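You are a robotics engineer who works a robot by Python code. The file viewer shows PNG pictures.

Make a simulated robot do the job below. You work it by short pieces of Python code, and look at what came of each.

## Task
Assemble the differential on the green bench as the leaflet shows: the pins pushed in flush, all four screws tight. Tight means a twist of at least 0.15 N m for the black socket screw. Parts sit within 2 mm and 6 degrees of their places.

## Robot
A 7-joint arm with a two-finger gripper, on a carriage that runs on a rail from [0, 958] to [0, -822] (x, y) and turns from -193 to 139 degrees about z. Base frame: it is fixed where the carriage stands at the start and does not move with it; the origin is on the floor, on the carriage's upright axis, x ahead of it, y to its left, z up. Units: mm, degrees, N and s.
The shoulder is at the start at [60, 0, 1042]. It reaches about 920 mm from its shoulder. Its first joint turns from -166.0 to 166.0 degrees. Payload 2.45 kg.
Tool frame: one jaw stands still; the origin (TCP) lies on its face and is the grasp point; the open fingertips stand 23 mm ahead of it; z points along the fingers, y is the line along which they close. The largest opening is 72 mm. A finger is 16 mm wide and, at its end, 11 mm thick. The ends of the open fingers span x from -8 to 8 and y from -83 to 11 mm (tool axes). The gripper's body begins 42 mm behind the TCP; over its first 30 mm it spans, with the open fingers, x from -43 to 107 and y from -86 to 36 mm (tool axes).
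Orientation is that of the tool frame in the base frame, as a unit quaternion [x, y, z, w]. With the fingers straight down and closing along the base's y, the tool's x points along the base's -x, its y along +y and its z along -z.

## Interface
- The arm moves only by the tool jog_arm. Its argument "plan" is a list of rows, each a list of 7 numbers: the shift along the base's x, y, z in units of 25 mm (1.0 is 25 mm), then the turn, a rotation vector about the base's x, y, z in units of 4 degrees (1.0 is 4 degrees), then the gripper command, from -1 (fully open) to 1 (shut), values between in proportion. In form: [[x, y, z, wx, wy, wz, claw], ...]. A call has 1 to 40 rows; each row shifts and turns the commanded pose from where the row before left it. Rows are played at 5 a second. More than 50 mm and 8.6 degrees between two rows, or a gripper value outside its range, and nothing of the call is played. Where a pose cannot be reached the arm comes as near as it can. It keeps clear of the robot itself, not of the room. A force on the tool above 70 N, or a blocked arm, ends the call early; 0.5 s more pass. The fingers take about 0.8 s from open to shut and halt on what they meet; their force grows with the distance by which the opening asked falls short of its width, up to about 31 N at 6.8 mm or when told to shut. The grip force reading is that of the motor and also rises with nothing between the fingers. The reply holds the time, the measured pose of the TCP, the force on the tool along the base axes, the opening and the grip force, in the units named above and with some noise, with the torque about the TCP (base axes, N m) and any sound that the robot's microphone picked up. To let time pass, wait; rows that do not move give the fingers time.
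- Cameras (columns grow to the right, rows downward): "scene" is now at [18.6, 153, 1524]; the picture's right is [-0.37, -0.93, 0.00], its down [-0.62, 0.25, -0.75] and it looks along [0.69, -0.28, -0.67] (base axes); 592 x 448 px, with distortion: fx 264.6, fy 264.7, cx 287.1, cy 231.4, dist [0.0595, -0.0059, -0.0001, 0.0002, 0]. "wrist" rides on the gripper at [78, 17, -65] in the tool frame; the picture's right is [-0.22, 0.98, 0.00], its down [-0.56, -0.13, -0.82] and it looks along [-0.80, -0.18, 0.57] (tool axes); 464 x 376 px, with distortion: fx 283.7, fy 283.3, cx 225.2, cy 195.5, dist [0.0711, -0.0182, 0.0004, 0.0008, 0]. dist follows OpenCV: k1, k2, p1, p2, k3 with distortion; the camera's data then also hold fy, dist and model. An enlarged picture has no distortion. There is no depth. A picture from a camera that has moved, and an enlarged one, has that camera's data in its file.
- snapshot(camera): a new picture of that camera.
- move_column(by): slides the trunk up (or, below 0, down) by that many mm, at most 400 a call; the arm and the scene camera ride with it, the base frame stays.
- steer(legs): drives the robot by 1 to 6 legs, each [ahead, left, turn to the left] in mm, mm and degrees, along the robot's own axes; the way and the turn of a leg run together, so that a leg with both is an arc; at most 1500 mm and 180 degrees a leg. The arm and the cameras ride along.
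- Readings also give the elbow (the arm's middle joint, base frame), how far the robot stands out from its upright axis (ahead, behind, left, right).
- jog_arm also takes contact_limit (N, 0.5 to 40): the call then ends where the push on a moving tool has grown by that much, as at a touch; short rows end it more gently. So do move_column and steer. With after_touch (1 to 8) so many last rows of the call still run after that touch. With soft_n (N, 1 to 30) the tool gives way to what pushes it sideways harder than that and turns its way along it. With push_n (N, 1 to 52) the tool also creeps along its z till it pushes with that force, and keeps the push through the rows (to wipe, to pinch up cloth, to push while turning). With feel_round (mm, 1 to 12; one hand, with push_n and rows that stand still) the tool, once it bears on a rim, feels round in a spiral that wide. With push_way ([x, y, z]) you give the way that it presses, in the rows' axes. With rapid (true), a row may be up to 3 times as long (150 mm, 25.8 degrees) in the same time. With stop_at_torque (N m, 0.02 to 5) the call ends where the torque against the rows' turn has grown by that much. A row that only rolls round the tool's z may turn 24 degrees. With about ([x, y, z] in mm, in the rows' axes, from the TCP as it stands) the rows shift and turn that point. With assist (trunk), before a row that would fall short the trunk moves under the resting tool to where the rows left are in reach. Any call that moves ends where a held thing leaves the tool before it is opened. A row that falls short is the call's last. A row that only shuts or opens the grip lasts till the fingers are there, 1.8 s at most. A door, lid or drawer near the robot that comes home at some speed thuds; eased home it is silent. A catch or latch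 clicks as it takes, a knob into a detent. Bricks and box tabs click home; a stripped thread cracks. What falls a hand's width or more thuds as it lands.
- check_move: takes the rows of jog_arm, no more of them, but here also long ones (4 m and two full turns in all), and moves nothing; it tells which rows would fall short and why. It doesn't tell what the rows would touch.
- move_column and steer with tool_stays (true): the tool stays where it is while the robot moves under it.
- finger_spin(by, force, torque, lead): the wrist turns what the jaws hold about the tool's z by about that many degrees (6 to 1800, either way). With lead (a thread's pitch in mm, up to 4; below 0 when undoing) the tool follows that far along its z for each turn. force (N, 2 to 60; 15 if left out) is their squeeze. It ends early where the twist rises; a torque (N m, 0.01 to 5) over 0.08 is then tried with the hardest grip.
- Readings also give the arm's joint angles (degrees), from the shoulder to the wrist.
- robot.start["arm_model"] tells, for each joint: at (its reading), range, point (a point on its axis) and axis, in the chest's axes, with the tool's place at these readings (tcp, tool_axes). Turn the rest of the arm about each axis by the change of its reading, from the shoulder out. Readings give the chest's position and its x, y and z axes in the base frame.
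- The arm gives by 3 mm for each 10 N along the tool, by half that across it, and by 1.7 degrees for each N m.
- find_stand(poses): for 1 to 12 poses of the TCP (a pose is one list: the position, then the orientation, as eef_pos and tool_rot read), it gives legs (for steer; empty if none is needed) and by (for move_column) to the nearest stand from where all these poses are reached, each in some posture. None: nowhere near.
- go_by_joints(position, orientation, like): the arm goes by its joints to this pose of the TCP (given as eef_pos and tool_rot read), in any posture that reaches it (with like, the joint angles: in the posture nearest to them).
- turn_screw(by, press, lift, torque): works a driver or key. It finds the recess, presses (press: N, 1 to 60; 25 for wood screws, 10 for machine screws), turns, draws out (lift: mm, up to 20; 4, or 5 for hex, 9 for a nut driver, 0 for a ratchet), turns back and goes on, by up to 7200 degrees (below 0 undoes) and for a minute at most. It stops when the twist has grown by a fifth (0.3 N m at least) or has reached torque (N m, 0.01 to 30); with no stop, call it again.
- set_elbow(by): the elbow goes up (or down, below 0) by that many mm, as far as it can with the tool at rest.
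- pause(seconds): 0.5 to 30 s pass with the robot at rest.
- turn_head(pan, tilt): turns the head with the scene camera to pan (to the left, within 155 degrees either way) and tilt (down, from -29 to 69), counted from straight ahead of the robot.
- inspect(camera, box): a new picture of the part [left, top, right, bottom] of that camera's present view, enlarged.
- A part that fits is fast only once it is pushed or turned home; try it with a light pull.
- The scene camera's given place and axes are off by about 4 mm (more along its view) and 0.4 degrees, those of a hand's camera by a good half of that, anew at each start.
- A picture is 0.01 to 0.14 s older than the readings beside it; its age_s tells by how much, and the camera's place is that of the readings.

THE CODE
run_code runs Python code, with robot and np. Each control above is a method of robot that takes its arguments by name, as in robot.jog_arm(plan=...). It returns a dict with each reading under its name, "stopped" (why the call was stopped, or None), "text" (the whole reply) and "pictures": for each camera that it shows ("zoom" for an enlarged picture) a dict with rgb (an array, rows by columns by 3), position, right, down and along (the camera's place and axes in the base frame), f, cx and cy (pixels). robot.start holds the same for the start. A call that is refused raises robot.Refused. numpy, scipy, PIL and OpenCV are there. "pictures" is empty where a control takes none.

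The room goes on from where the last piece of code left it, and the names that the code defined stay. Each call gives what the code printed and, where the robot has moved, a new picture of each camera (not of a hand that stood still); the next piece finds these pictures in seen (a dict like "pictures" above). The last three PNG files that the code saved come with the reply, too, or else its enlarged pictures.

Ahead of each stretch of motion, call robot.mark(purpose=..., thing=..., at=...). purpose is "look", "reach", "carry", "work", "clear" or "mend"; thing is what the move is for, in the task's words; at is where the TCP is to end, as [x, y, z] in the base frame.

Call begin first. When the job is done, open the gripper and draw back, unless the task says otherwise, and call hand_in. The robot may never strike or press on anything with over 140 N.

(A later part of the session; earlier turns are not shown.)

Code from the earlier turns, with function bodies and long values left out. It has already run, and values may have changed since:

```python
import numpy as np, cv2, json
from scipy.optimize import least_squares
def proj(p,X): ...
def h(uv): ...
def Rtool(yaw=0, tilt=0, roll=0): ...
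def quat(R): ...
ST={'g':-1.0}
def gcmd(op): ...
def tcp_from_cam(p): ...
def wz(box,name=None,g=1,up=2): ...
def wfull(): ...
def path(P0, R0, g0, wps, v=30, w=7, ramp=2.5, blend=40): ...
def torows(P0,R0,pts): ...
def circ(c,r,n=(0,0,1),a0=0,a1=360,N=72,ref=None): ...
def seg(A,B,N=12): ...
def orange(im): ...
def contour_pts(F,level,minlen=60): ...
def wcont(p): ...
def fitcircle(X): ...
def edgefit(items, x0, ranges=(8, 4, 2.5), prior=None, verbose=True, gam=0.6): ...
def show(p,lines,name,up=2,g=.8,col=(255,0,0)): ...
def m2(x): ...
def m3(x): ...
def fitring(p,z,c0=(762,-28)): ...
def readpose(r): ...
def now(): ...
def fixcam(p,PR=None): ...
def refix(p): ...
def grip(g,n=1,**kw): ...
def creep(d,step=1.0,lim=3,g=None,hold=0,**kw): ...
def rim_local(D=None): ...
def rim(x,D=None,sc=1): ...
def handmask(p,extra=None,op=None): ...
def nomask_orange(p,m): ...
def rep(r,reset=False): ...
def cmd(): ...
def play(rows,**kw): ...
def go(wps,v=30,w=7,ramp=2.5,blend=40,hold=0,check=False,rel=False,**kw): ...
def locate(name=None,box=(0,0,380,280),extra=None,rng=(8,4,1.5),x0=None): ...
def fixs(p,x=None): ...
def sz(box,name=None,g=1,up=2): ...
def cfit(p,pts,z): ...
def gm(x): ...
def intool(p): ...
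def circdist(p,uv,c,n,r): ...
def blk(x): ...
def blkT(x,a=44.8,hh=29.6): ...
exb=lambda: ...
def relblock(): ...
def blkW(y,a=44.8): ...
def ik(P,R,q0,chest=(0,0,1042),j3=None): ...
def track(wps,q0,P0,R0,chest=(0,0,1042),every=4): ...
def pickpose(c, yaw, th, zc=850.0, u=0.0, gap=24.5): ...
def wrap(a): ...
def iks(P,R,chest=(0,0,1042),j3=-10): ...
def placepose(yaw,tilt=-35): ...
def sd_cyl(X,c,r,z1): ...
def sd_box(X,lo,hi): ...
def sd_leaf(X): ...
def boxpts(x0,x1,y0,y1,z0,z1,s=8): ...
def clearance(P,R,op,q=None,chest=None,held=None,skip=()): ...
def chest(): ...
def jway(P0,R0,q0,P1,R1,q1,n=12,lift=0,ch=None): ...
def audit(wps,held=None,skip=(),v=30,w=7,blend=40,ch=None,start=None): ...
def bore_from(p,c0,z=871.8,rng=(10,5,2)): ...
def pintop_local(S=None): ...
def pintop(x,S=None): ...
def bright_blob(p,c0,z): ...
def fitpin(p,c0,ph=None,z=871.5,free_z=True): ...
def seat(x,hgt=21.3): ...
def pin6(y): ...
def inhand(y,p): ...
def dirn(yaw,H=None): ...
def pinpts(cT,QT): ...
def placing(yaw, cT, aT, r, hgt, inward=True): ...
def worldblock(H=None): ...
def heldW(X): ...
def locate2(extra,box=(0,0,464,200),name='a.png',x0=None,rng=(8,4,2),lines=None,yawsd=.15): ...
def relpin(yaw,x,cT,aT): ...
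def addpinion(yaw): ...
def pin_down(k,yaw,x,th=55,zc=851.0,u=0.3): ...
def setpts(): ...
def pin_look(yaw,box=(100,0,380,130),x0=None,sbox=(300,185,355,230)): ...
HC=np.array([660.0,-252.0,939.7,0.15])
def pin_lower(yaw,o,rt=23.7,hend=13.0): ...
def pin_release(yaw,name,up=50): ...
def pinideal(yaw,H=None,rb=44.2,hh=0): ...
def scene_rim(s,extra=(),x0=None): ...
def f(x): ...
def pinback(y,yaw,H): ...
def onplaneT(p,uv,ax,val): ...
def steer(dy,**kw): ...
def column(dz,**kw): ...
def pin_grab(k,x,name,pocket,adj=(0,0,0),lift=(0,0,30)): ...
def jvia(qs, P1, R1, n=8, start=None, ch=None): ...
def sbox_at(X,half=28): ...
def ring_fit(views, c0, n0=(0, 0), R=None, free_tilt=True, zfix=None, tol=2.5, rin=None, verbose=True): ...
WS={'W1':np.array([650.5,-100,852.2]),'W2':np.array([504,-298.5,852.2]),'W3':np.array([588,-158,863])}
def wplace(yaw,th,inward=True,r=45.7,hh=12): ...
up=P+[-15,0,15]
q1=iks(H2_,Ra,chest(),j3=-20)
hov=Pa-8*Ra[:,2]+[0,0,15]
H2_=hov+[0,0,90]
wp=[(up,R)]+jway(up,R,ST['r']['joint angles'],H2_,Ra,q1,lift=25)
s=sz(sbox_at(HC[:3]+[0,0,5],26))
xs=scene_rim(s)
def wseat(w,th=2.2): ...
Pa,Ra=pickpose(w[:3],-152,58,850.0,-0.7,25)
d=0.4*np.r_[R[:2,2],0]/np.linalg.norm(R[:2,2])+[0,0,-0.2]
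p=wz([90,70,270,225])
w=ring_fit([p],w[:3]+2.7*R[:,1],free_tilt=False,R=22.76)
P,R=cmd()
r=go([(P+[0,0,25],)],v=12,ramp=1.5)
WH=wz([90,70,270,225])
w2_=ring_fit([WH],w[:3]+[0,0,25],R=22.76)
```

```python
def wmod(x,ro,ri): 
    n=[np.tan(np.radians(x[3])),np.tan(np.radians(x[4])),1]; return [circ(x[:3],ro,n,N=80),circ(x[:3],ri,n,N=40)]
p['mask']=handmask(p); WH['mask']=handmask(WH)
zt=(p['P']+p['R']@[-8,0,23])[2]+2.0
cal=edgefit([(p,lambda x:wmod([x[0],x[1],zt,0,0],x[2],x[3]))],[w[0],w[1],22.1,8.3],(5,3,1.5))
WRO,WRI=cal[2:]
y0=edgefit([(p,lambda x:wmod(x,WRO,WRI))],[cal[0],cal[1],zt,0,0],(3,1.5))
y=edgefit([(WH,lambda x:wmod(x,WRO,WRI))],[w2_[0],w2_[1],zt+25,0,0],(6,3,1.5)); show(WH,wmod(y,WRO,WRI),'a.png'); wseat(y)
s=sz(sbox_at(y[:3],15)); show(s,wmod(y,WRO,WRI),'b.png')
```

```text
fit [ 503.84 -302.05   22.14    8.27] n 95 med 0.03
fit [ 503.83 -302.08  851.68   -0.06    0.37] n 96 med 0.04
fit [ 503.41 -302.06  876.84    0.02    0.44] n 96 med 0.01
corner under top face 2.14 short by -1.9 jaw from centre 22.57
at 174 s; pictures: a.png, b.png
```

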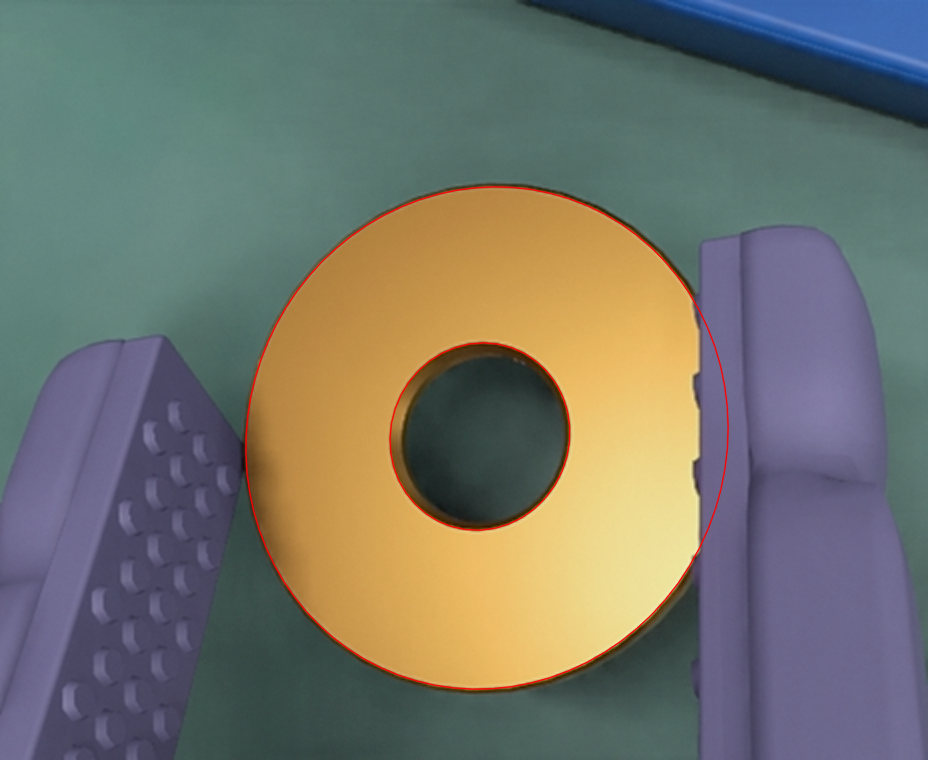

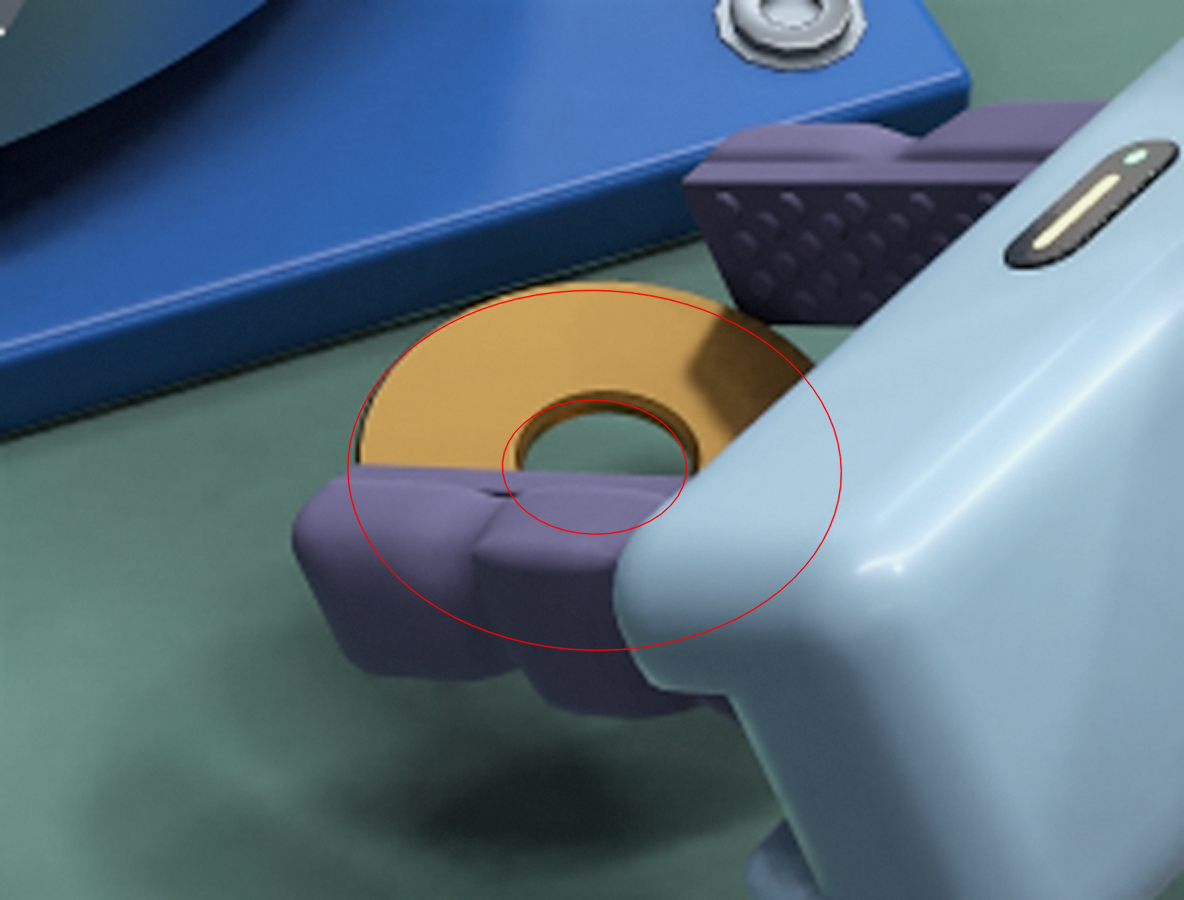

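```python
def w_inhand(y,p):
    n=np.array([np.tan(np.radians(y[3])),np.tan(np.radians(y[4])),1]);n/=np.linalg.norm(n); return p['R'].T@(y[:3]-p['P']),p['R'].T@n
cT,aT=w_inhand(y-[0,0,0,-.03,.38],WH); print(cT,aT)
def wpts(cT,aT): return np.vstack([circ(cT-aT*a,22.6,aT,N=31) for a in(0,2.2)])
Pp,Rp=placing(0,cT,aT,46.0,37); print(clearance(*placing(0,cT,aT,43.5,13),44.8))
P,R=cmd(); up=P+[-5,0,70]; q1=iks(Pp,Rp,chest(),j3=-15); print(q1)
wp=[(up,R)]+jway(up,R,ST['r']['joint angles'],Pp+[3,0,30],Rp,q1,lift=55)+[(Pp+[2,0,12],Rp),(Pp,Rp)]
audit(wp,held=wpts(cT,aT),blend=15)
```

```text
[ -7.17 -22.57  20.25] [ 0.85  0.   -0.53]
{'finger': ('set0', 0.6), 'body': ('set-180', 21.8), 'wrist': ('set-180', 66.1)}
[-10.  31. -15.  92.  10.  31. -22.]
29 rows; maxstep [1. 5. 0. 2. 4. 4. 6.] ikerr 0.0 minJ6 36.0 end [-22.  34. -33.  92.  28.  36. -38.] 
 {'finger': ('set0', 11.5, 28), 'body': ('s1', 34.7, 0), 'wrist': ('s2', 65.1, 0), 'arm': ('s2', 94.4, 0), 'held': ('set0', -1.5, 28)}
every row is in reach
at 174 s; pictures: scene, wrist
```

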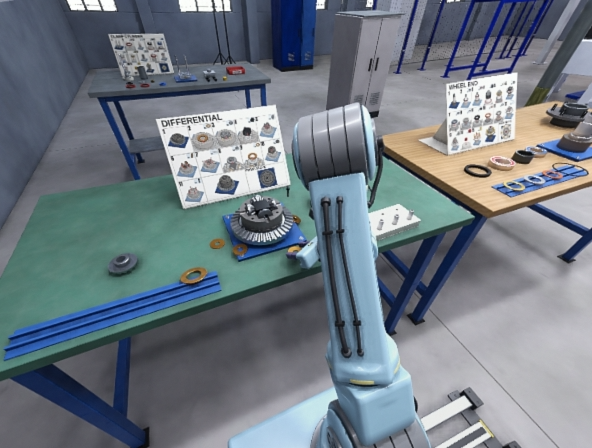

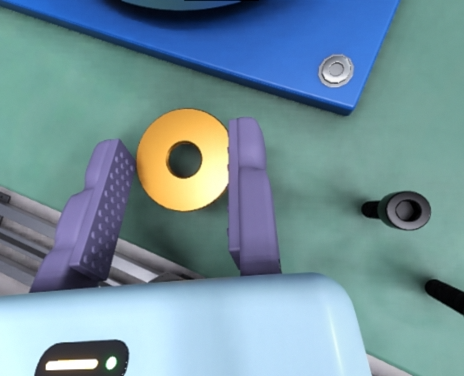

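```python
r=go(wp,blend=15,hold=1)
def w_refit(cT,aT,name=None,extra=None):
    p=wz([90,70,270,225]); p['mask']=handmask(p,extra); q=intool(p); q['mask']=p['mask']
    e1=np.cross(aT,[0,1,0]);e1/=np.linalg.norm(e1);e2=np.cross(aT,e1)
    def nn(x): n=aT+np.tan(np.radians(x[3]))*e1+np.tan(np.radians(x[4]))*e2; return n/np.linalg.norm(n)
    m=lambda x:[circ(x[:3],WRO,nn(x),N=80),circ(x[:3],WRI,nn(x),N=40)]
    x=edgefit([(q,m)],np.r_[cT,0,0],(6,3,1.5),prior=lambda x:np.r_[(x[:3]-cT)*1.0,x[4]*.5]); 
    if name: show(q,m(x),name)
    return x[:3],nn(x)
w_refit(cT,aT,'c.png',setpts())
def w_look(yaw,box=(60,0,400,200),x0=None,sbox=None):
    ex=[worldblock(),heldW(wpts(cT,aT))]+setpts()
    x,p=locate2(ex,box,rng=(12,6,2),x0=x0,lines=lambda x:[heldW(circ(cT,WRO,aT))]); o=relpin(yaw,x,cT,aT); print('by pose:',end=' '); o2=relpin(yaw,HC,cT,aT)
    if sbox is not None:
        s=sz(sbox); show(s,rim(HC)+[heldW(circ(cT,WRO,aT))],'b.png',g=.7)
    return x,np.array(o),np.array(o2)
x,o,o2=w_look(0,sbox=sbox_at(HC[:3]+[0,0,20]))
```

```text
t 180.3 P [ 689.9  -229.    991.58] meas-cmd [0.98 0.46 1.89] [-0.09  0.02 -0.15] F [-0.2, -0.6, 0.1] T [-0.03, 0.0, 0.01] op 44.8 gf 13.2 q [-16.7, 32.2, -25.1, 91.4, 19.9, 33.7, -30.9] stop None []
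fit [ -6.76 -22.61  20.2    0.3    1.88] n 73 med 0.36
fit [ 660.35 -252.28  940.45    0.15] n 18 med 0.04
r 46.37 lat 0.58 h 37.79 axis pitch/yaw [0.02 0.15]
by pose: r 46.72 lat 0.3 h 38.54 axis pitch/yaw [0.02 0.15]
at 180 s; pictures: scene, wrist, c.png, a.png, b.png
```

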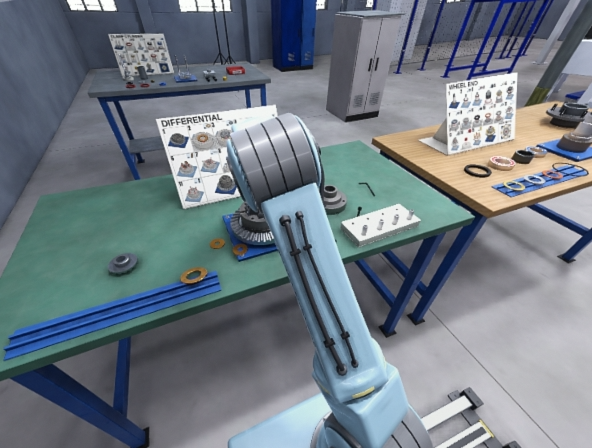

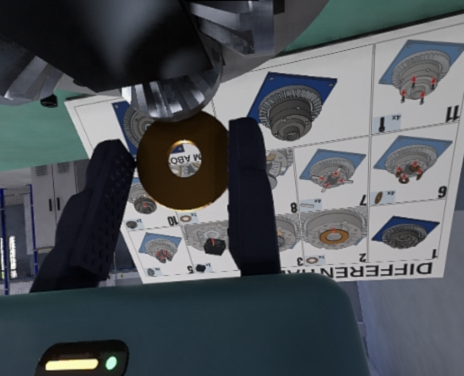

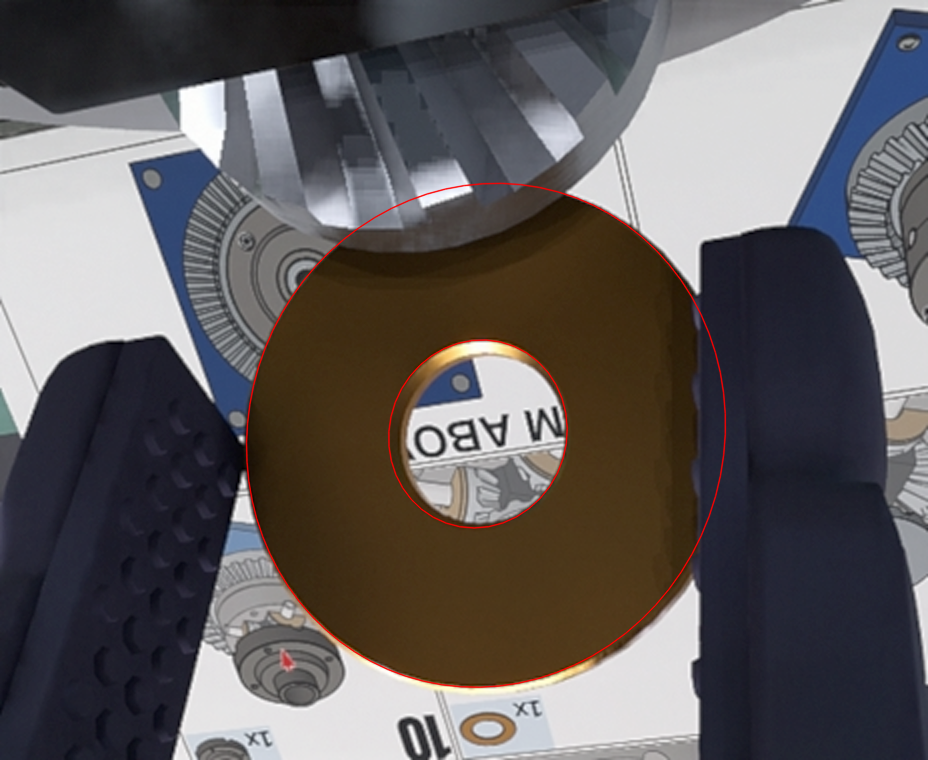

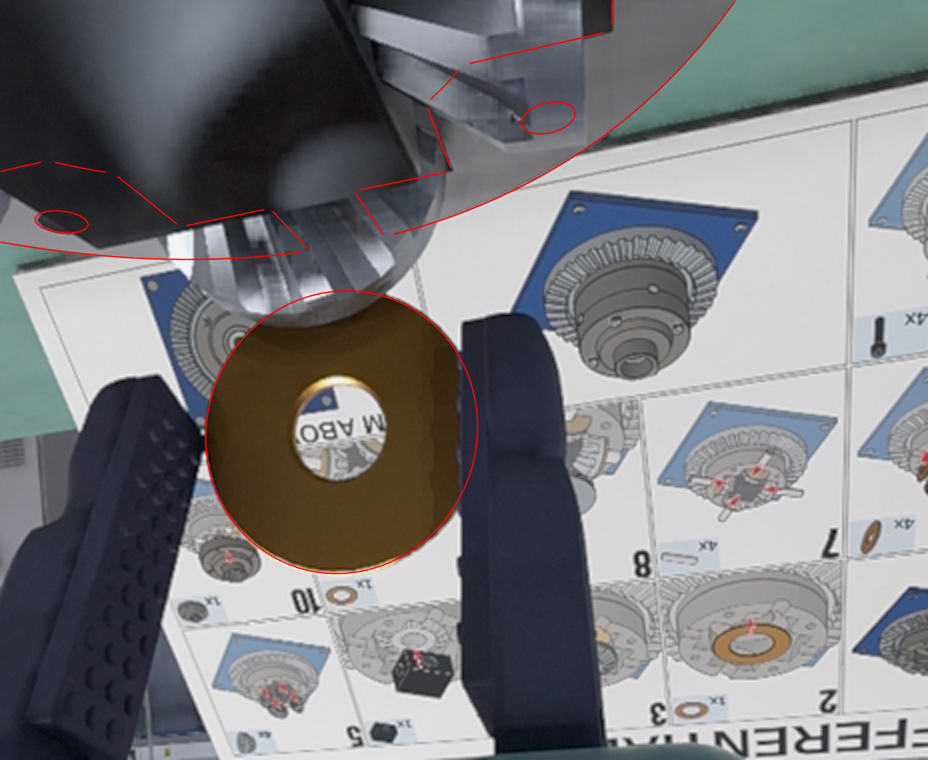

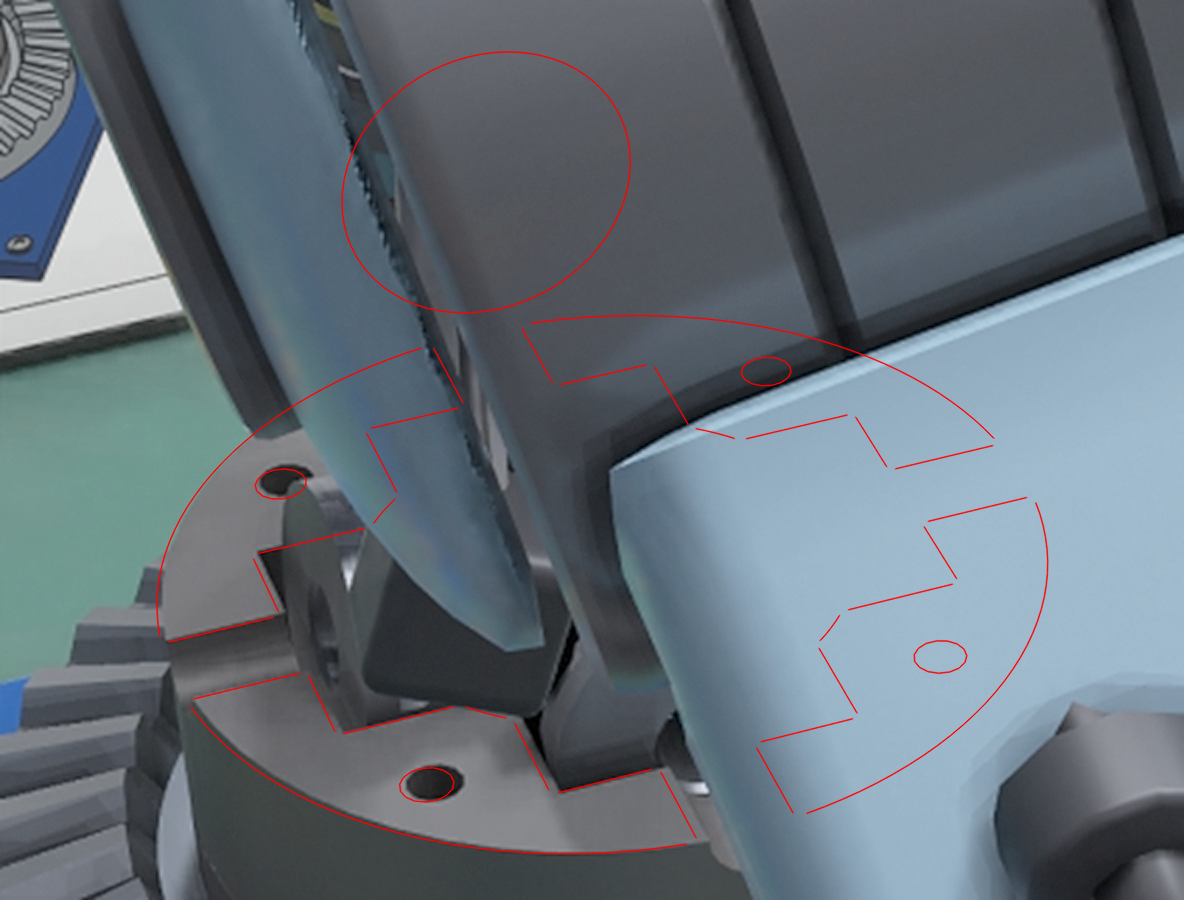

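```python
def move_rel(yaw,dr,dl,dh,n,lim=2.5,hold=0):
    d=dirn(yaw); t=np.array([-d[1],d[0],0]); v=dr*d+dl*t+[0,0,dh]; return [list(v/25/n)+[0,0,0,ST['g']]]*n+[[0,0,0,0,0,0,ST['g']]]*hold
r=play(move_rel(0,-2.7,-0.3,-6,5)+move_rel(0,0,0,-5,3),contact_limit=2.5)
x,o,o2=w_look(0,(60,0,420,230),x0=x)
```

```text
t 182.2 P [ 686.62 -230.45  978.9 ] meas-cmd [ 0.07 -1.06 -0.56] [-0.    0.15 -0.15] F [0.7, 0.3, -0.9] T [0.04, 0.0, 0.01] op 44.8 gf 13.1 q [-15.9, 32.5, -23.9, 92.9, 21.2, 31.5, -31.4] stop None []
fit [ 660.4  -252.3   938.95    0.15] n 23 med 0.03
r 43.0 lat -0.83 h 26.54 axis pitch/yaw [0.15 0.17]
by pose: r 43.4 lat -1.13 h 25.8 axis pitch/yaw [0.15 0.17]
at 182 s; pictures: scene, wrist, a.png
```

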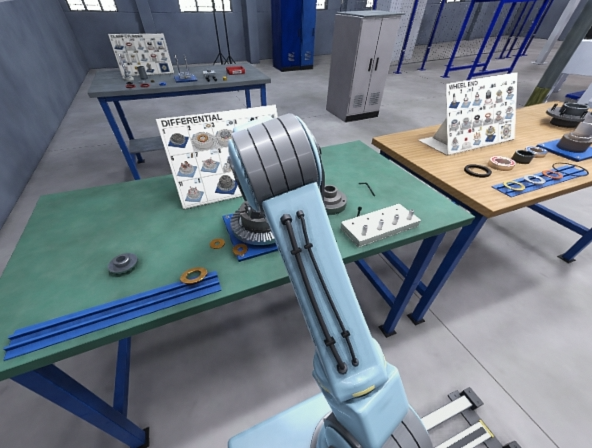

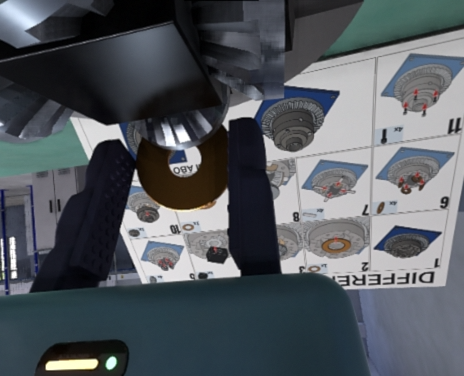

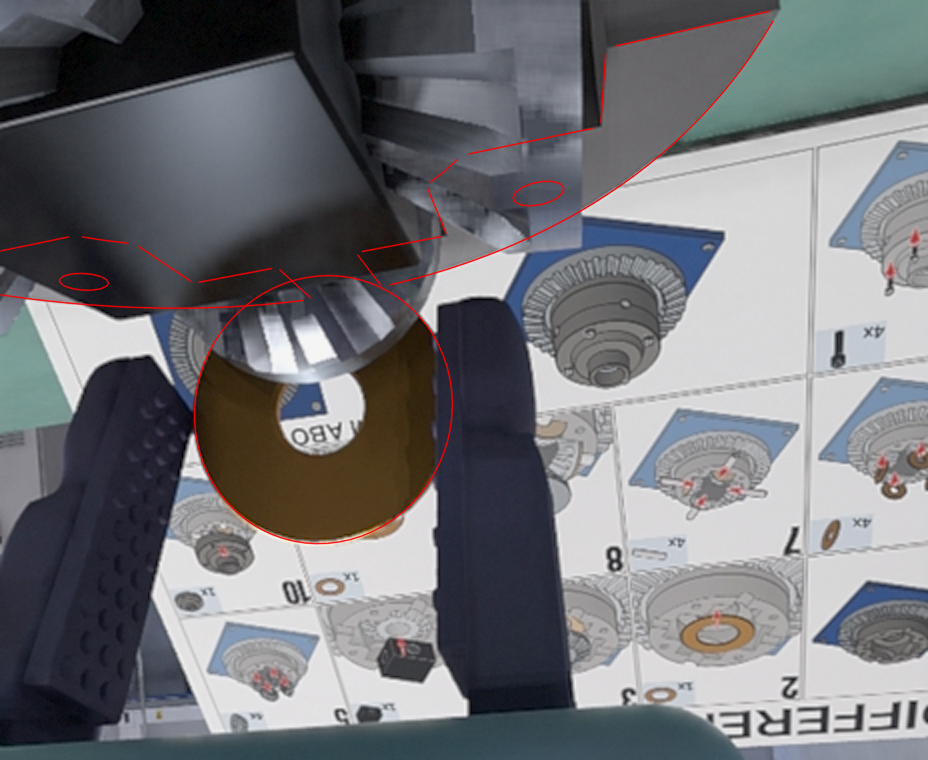

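```python
c2,a2=w_refit(cT,aT,None,setpts())
r=play(move_rel(0,0.5,0.7,-3,3)+move_rel(0,0,0,-9.2,8,hold=1),contact_limit=2.5)
x,o,o2=w_look(0,(60,0,440,230),x0=x)
c2,a2=w_refit(cT,aT,'c.png',setpts())
```

```text
fit [ -3.78 -20.36  17.97   6.48  -1.2 ] n 42 med 0.31
t 184.8 P [ 686.8  -228.95  967.39] meas-cmd [-0.34  0.14  0.41] [ 0.    0.01 -0.16] F [1.0, 0.3, 0.1] T [-0.01, -0.04, 0.02] op 44.8 gf 13.3 q [-15.4, 33.1, -23.0, 93.8, 22.4, 29.5, -31.6] stop None []
fit [ 660.5  -252.27  938.39    0.15] n 39 med 0.2
r 43.1 lat 0.63 h 15.63 axis pitch/yaw [0.03 0.2 ]
by pose: r 43.6 lat 0.36 h 14.32 axis pitch/yaw [0.03 0.2 ]
fit [ -6.9  -22.01  20.15   6.35  -3.16] n 25 med 0.27
at 185 s; pictures: scene, wrist, a.png, c.png
```

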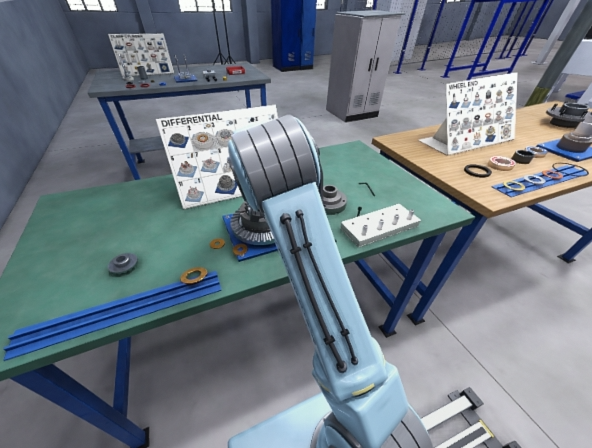

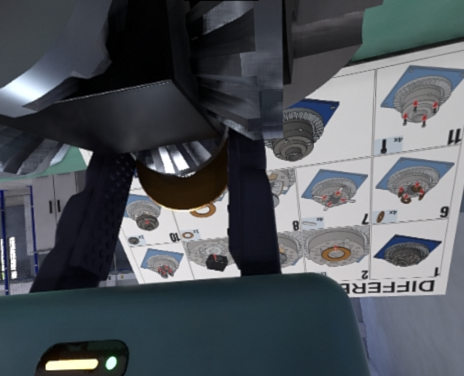

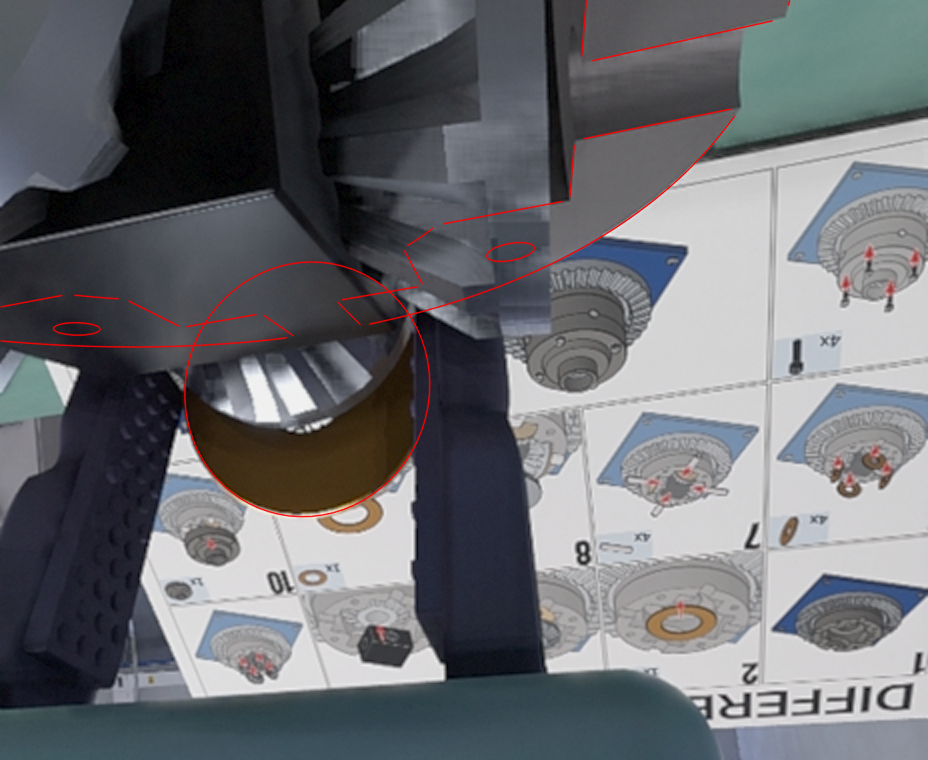

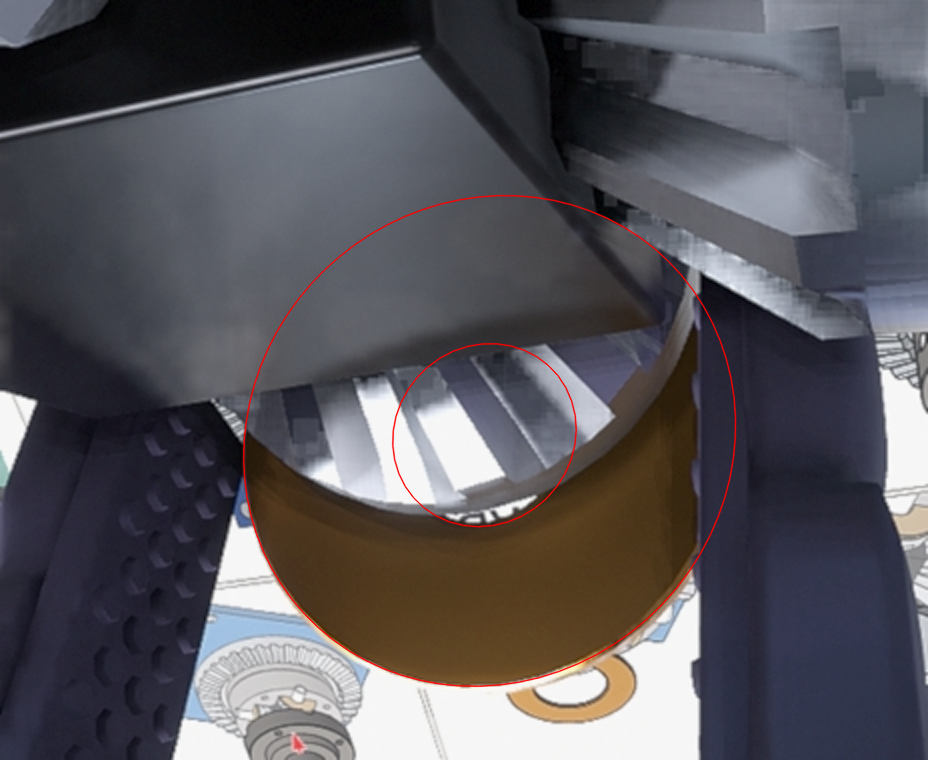

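```python
r=play(move_rel(0,0.3,-0.2,-2.6,4),contact_limit=2.5)
def w_release(name,up=40):
    robot.mark(purpose='clear',thing=name,at=(cmd()[0]+[0,0,up]).round().tolist())
    r=grip(gcmd(52)); p=wz([90,70,270,225],'c.png',.6); P,R=cmd()
    r=go([(P+2*R[:,1]+[0,0,5],),(P+3*R[:,1]+[0,0,up],)],v=16,ramp=1.5,blend=5)
w_release('first small washer',32)
p=wz([40,0,340,200],'a.png',.55)
```

```text
t 185.7 P [ 686.78 -228.93  967.21] meas-cmd [-0.54  0.3   2.68] [-0.02  0.02 -0.14] F [0.2, 1.1, 0.3] T [-0.03, 0.0, 0.0] op 44.8 gf 13.6 q [-15.5, 33.1, -23.0, 93.8, 22.4, 29.5, -31.5] stop stopped in row 2: the force on the tool changed by as much as was asked; the commanded pose now lies on the row's line, as far along as the tool got []
t 186.3 P [ 686.58 -229.17  967.21] meas-cmd [-0.25 -0.3  -0.  ] [ 0. -0.  0.] F [0.0, -0.4, 0.1] T [0.03, -0.01, 0.05] op 51.5 gf 0.0 q [-15.4, 33.1, -22.9, 93.8, 22.4, 29.5, -31.6] stop None ['mean force: [0.03, -0.25, -0.08]']
t 187.5 P [ 686.25 -226.33 1000.42] meas-cmd [-0.63 -0.44  1.52] [ 0.05  0.01 -0.03] F [-0.4, 1.0, -0.8] T [-0.01, -0.03, 0.03] op 51.5 gf 0.0 q [-17.4, 31.3, -25.5, 91.3, 18.5, 34.8, -29.9] stop None []
at 187 s; pictures: scene, wrist, c.png, a.png
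```

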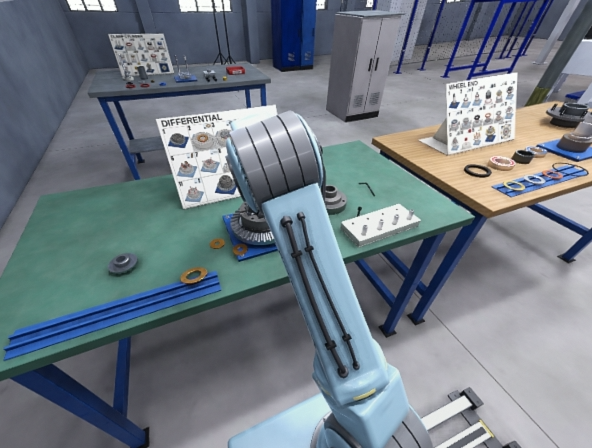

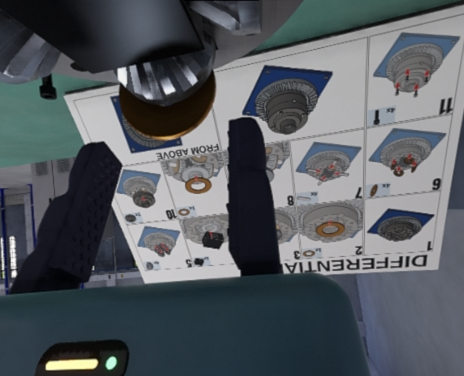

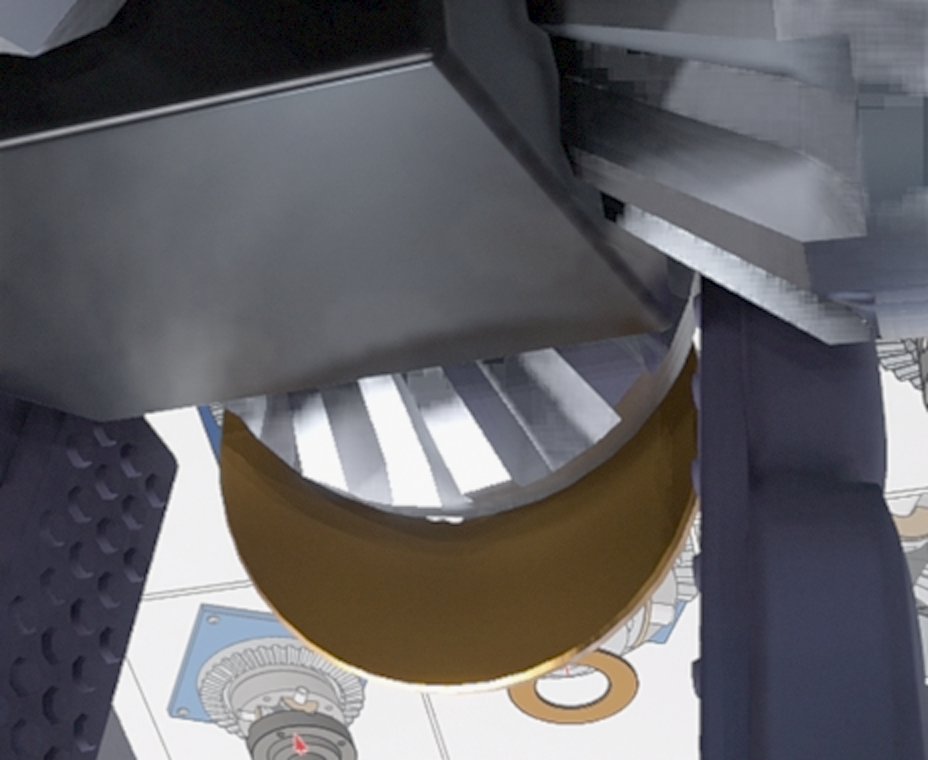

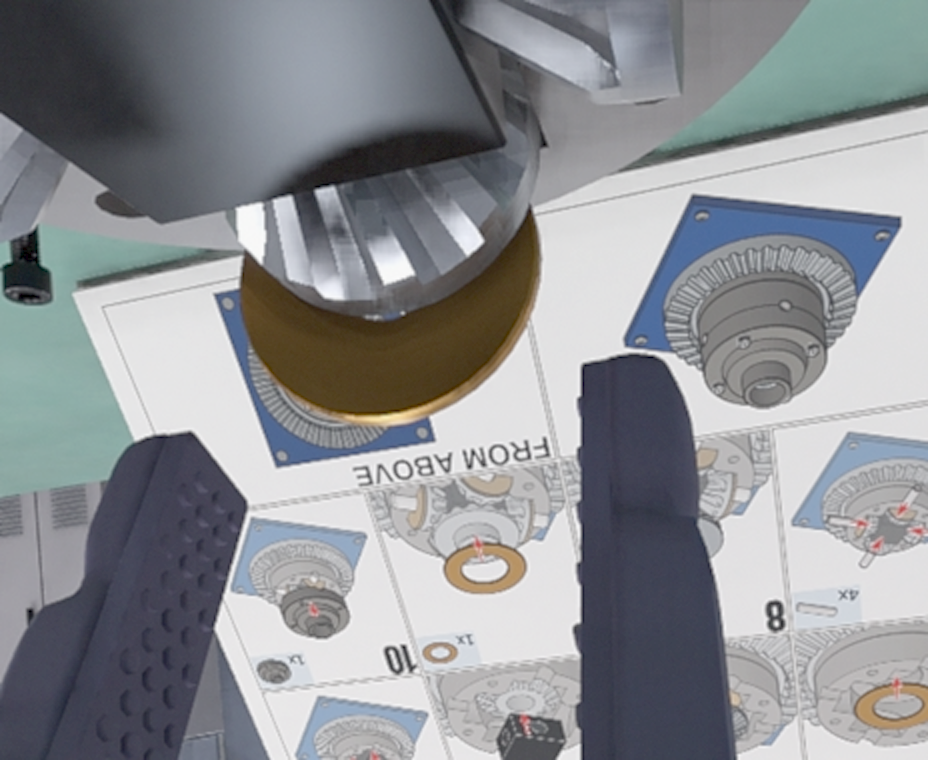

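```python
robot.mark(purpose='work',thing='first small washer',at=(HC[:3]+45.3*dirn(0)+[0,0,46]).round().tolist())
Rv=Rtool(0); top=HC[:3]+45.3*dirn(0)+[0,-1,23]
wp=[(top+[-8,8,52],Rtool(0,-15),gcmd(25)),(top+[0,0,44],Rv,gcmd(0.5))]
audit(wp,v=15,w=6,blend=10)
r=go(wp,v=15,w=6,blend=10,hold=1)
p=wz([60,20,340,240],'a.png',.55)
x,p=locate2([worldblock()]+setpts(),(0,0,464,240),'b.png',rng=(10,5,2))
```

```text
8 rows; maxstep [ 2.  4.  0.  7.  6. 12.  3.] ikerr 0.0 minJ6 37.0 end [ -9.  48. -26.  53. -11.  98. -42.] 
 {'finger': ('set0', 21.7, 7), 'body': ('set-180', 50.9, 0), 'wrist': ('set-180', 101.9, 0), 'arm': ('set-180', 134.7, 0)}
every row is in reach
t 189.5 P [ 705.18 -252.03 1007.  ] meas-cmd [-0.15  1.06  0.37] [ 0.01  0.08 -0.16] F [-0.1, 0.1, -0.9] T [0.0, 0.01, 0.01] op 0.1 gf 24.2 q [-8.9, 48.3, -27.1, 53.0, -10.3, 99.2, -42.7] stop None []
fit [ 660.21 -251.72  939.55    0.15] n 83 med 0.21
at 190 s; pictures: scene, wrist, a.png, b.png
```

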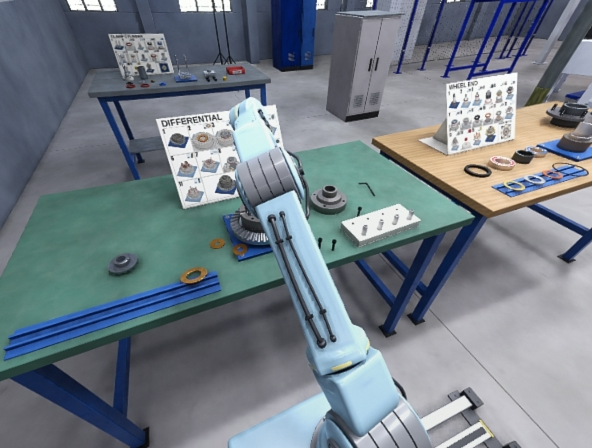

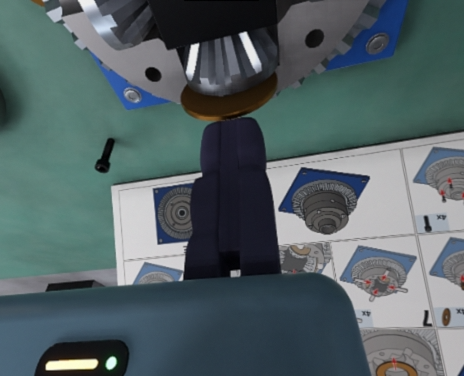

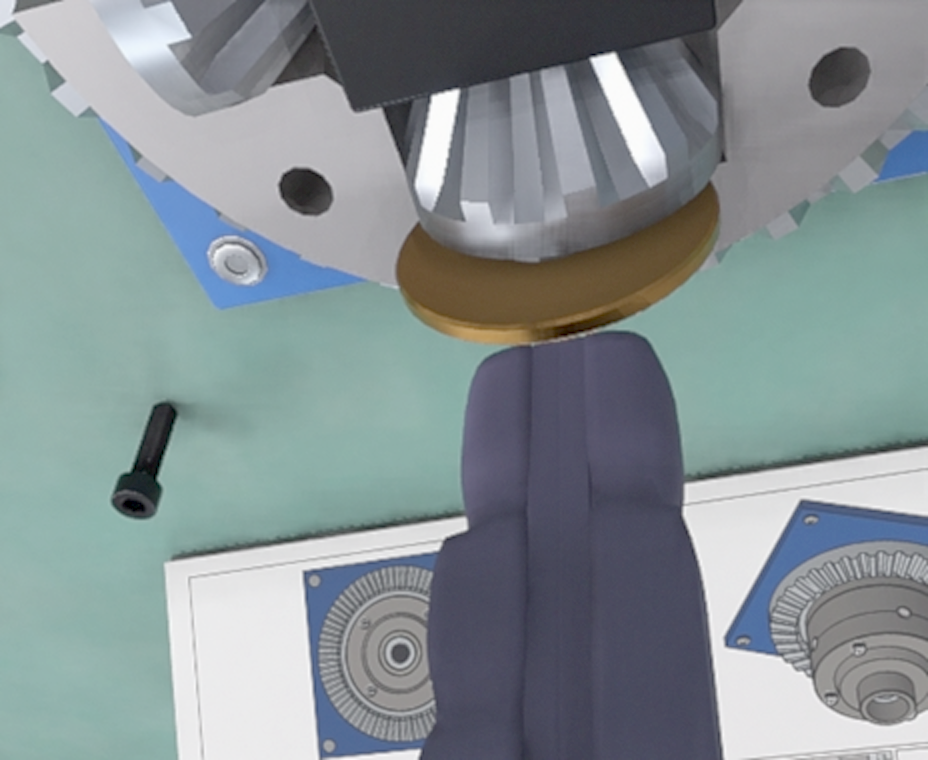

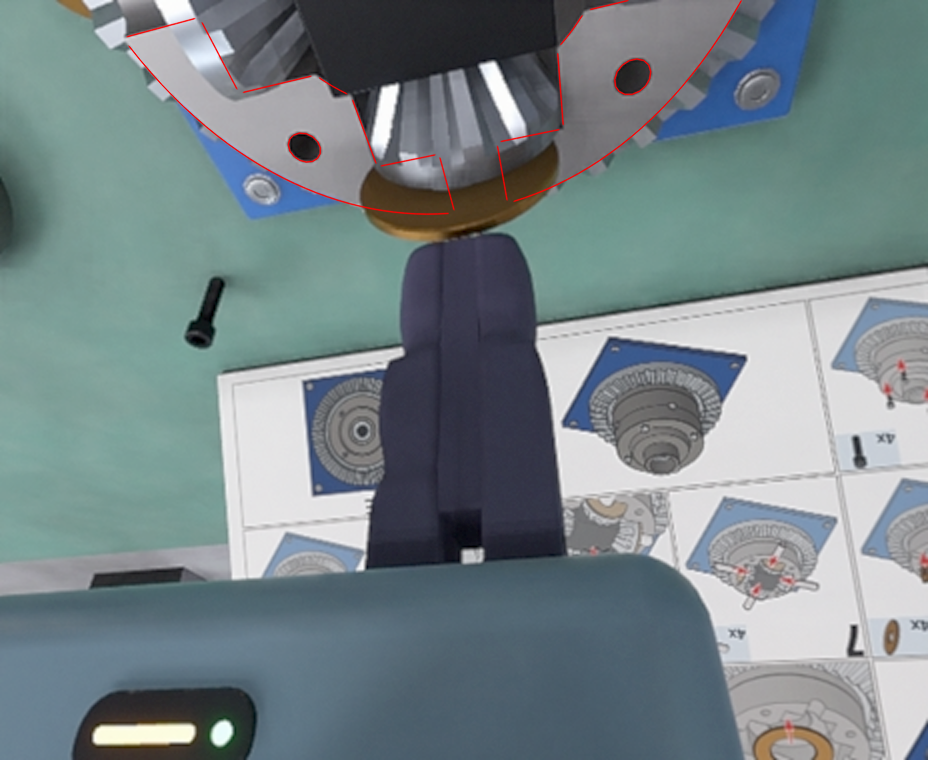

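```python
p=wz([160,50,300,140],'a.png',.55)
def disc(y,yaw,H,R,a0=-75,a1=75,N=50):
    d=dirn(yaw); t=np.array([-d[1],d[0],0]); n=d+np.array([0,0,np.tan(np.radians(y[3]))])+(t*np.tan(np.radians(y[4])) if len(y)>4 else 0)
    return circ(H[:3]+d*y[0]+t*y[1]+[0,0,y[2]],R,n,a0=a0,a1=a1,ref=(0,0,1),N=N)
pa=wz([60,20,340,240])
def discfit(p,uv,yaw,H,R,y0,w=(0,0,0,0)):
    d=dirn(yaw); t=np.array([-d[1],d[0],0]); y0=np.array(y0,float)
    def f(y):
        C=proj(p,disc(y,yaw,H,R,-130,130,1500)); return np.r_[[np.linalg.norm(C-q,axis=1).min() for q in uv],(y-y0)*w]
    o=least_squares(f,y0,diff_step=None,x_scale=1.0,method='trf',jac='3-point'); print(o.x,o.fun.round(1)); return o.x
yw=discfit(pa,h([(398,268),(420,305),(480,325),(560,323),(640,295),(700,245),(720,208),(713,187),(412,230)]),0,x,22.3,[44,-1.5,14,0],(0,0,.3,0))
yp=discfit(pa,h([(415,225),(470,253),(540,261),(620,248),(690,205),(720,160)]),0,x,21.9,[44,0,0,4],(0,.3,1,0))
show(p,[disc(yw,0,x,22.3,-120,120),disc(yp,0,x,21.9,-90,90)],'b.png',g=.55)
```

```text
[43.24 -1.63 13.58  3.98] [ 0.6  0.5  1.   0.5  0.7  0.4  1.1  1.2  0.2 -0.  -0.  -0.1  0. ]
[42.74  0.2   2.12  3.62] [ 3.4  3.   0.9  2.3  1.2  0.7 -0.   0.1  2.1 -0. ]
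at 190 s; pictures: a.png, b.png
```

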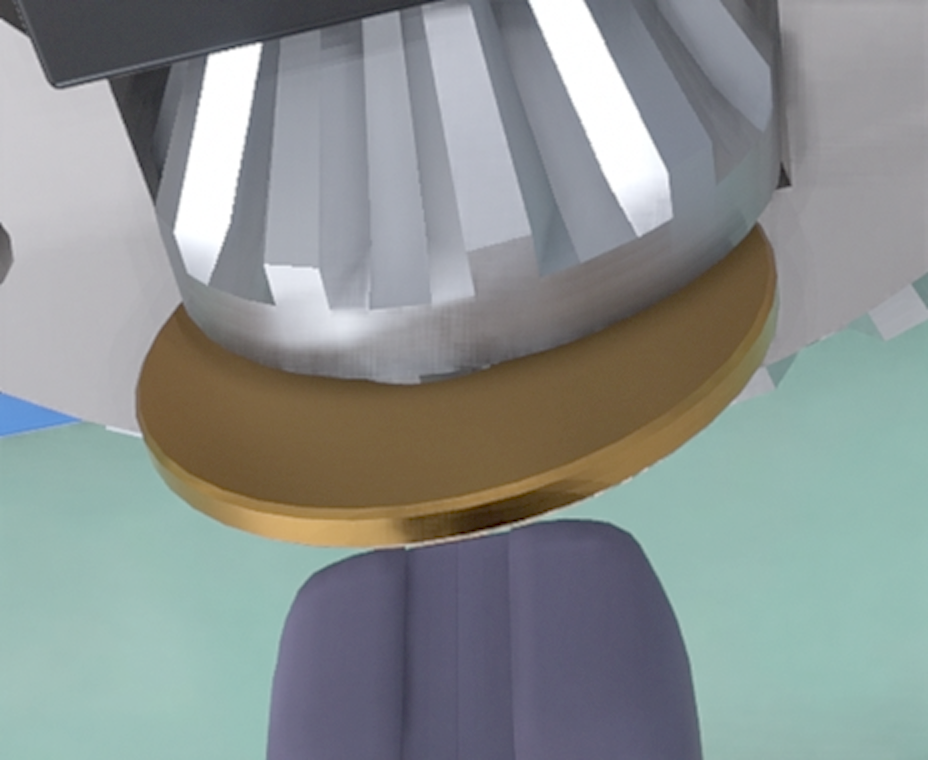

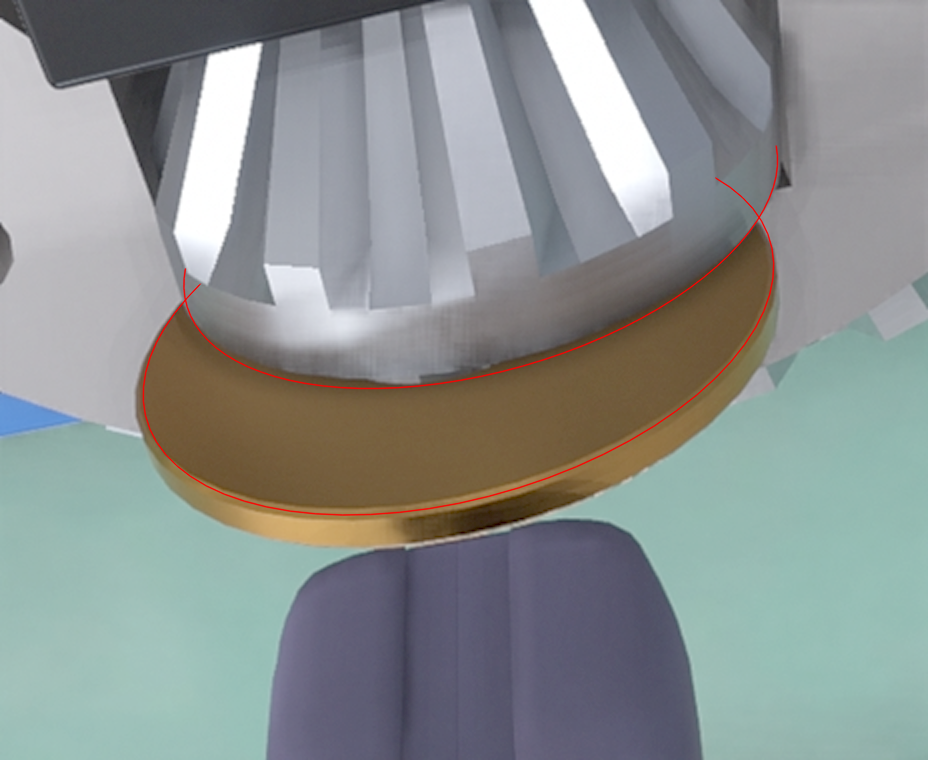

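```python
P,R=now(); tip=P[2]-23-x[2]; print(tip)
r=play(move_rel(0,-0.8,-0.6,-(tip-37.5),2)+move_rel(0,0,0,-14.5,12),contact_limit=12)
print('tip height',now()[0][2]-23-x[2])
p=wz([100,20,380,240],'a.png',.55)
```

```text
44.44861630014293
t 192.7 P [ 705.49 -253.19  984.91] meas-cmd [ 1.27  0.17 -0.5 ] [ 0.04  0.04 -0.06] F [0.4, -0.7, 1.1] T [0.0, 0.02, 0.01] op 0.1 gf 24.6 q [-9.2, 48.7, -26.7, 56.3, -8.2, 94.5, -41.2] stop None []
tip height 22.358837732174948
at 193 s; pictures: scene, wrist, a.png
```

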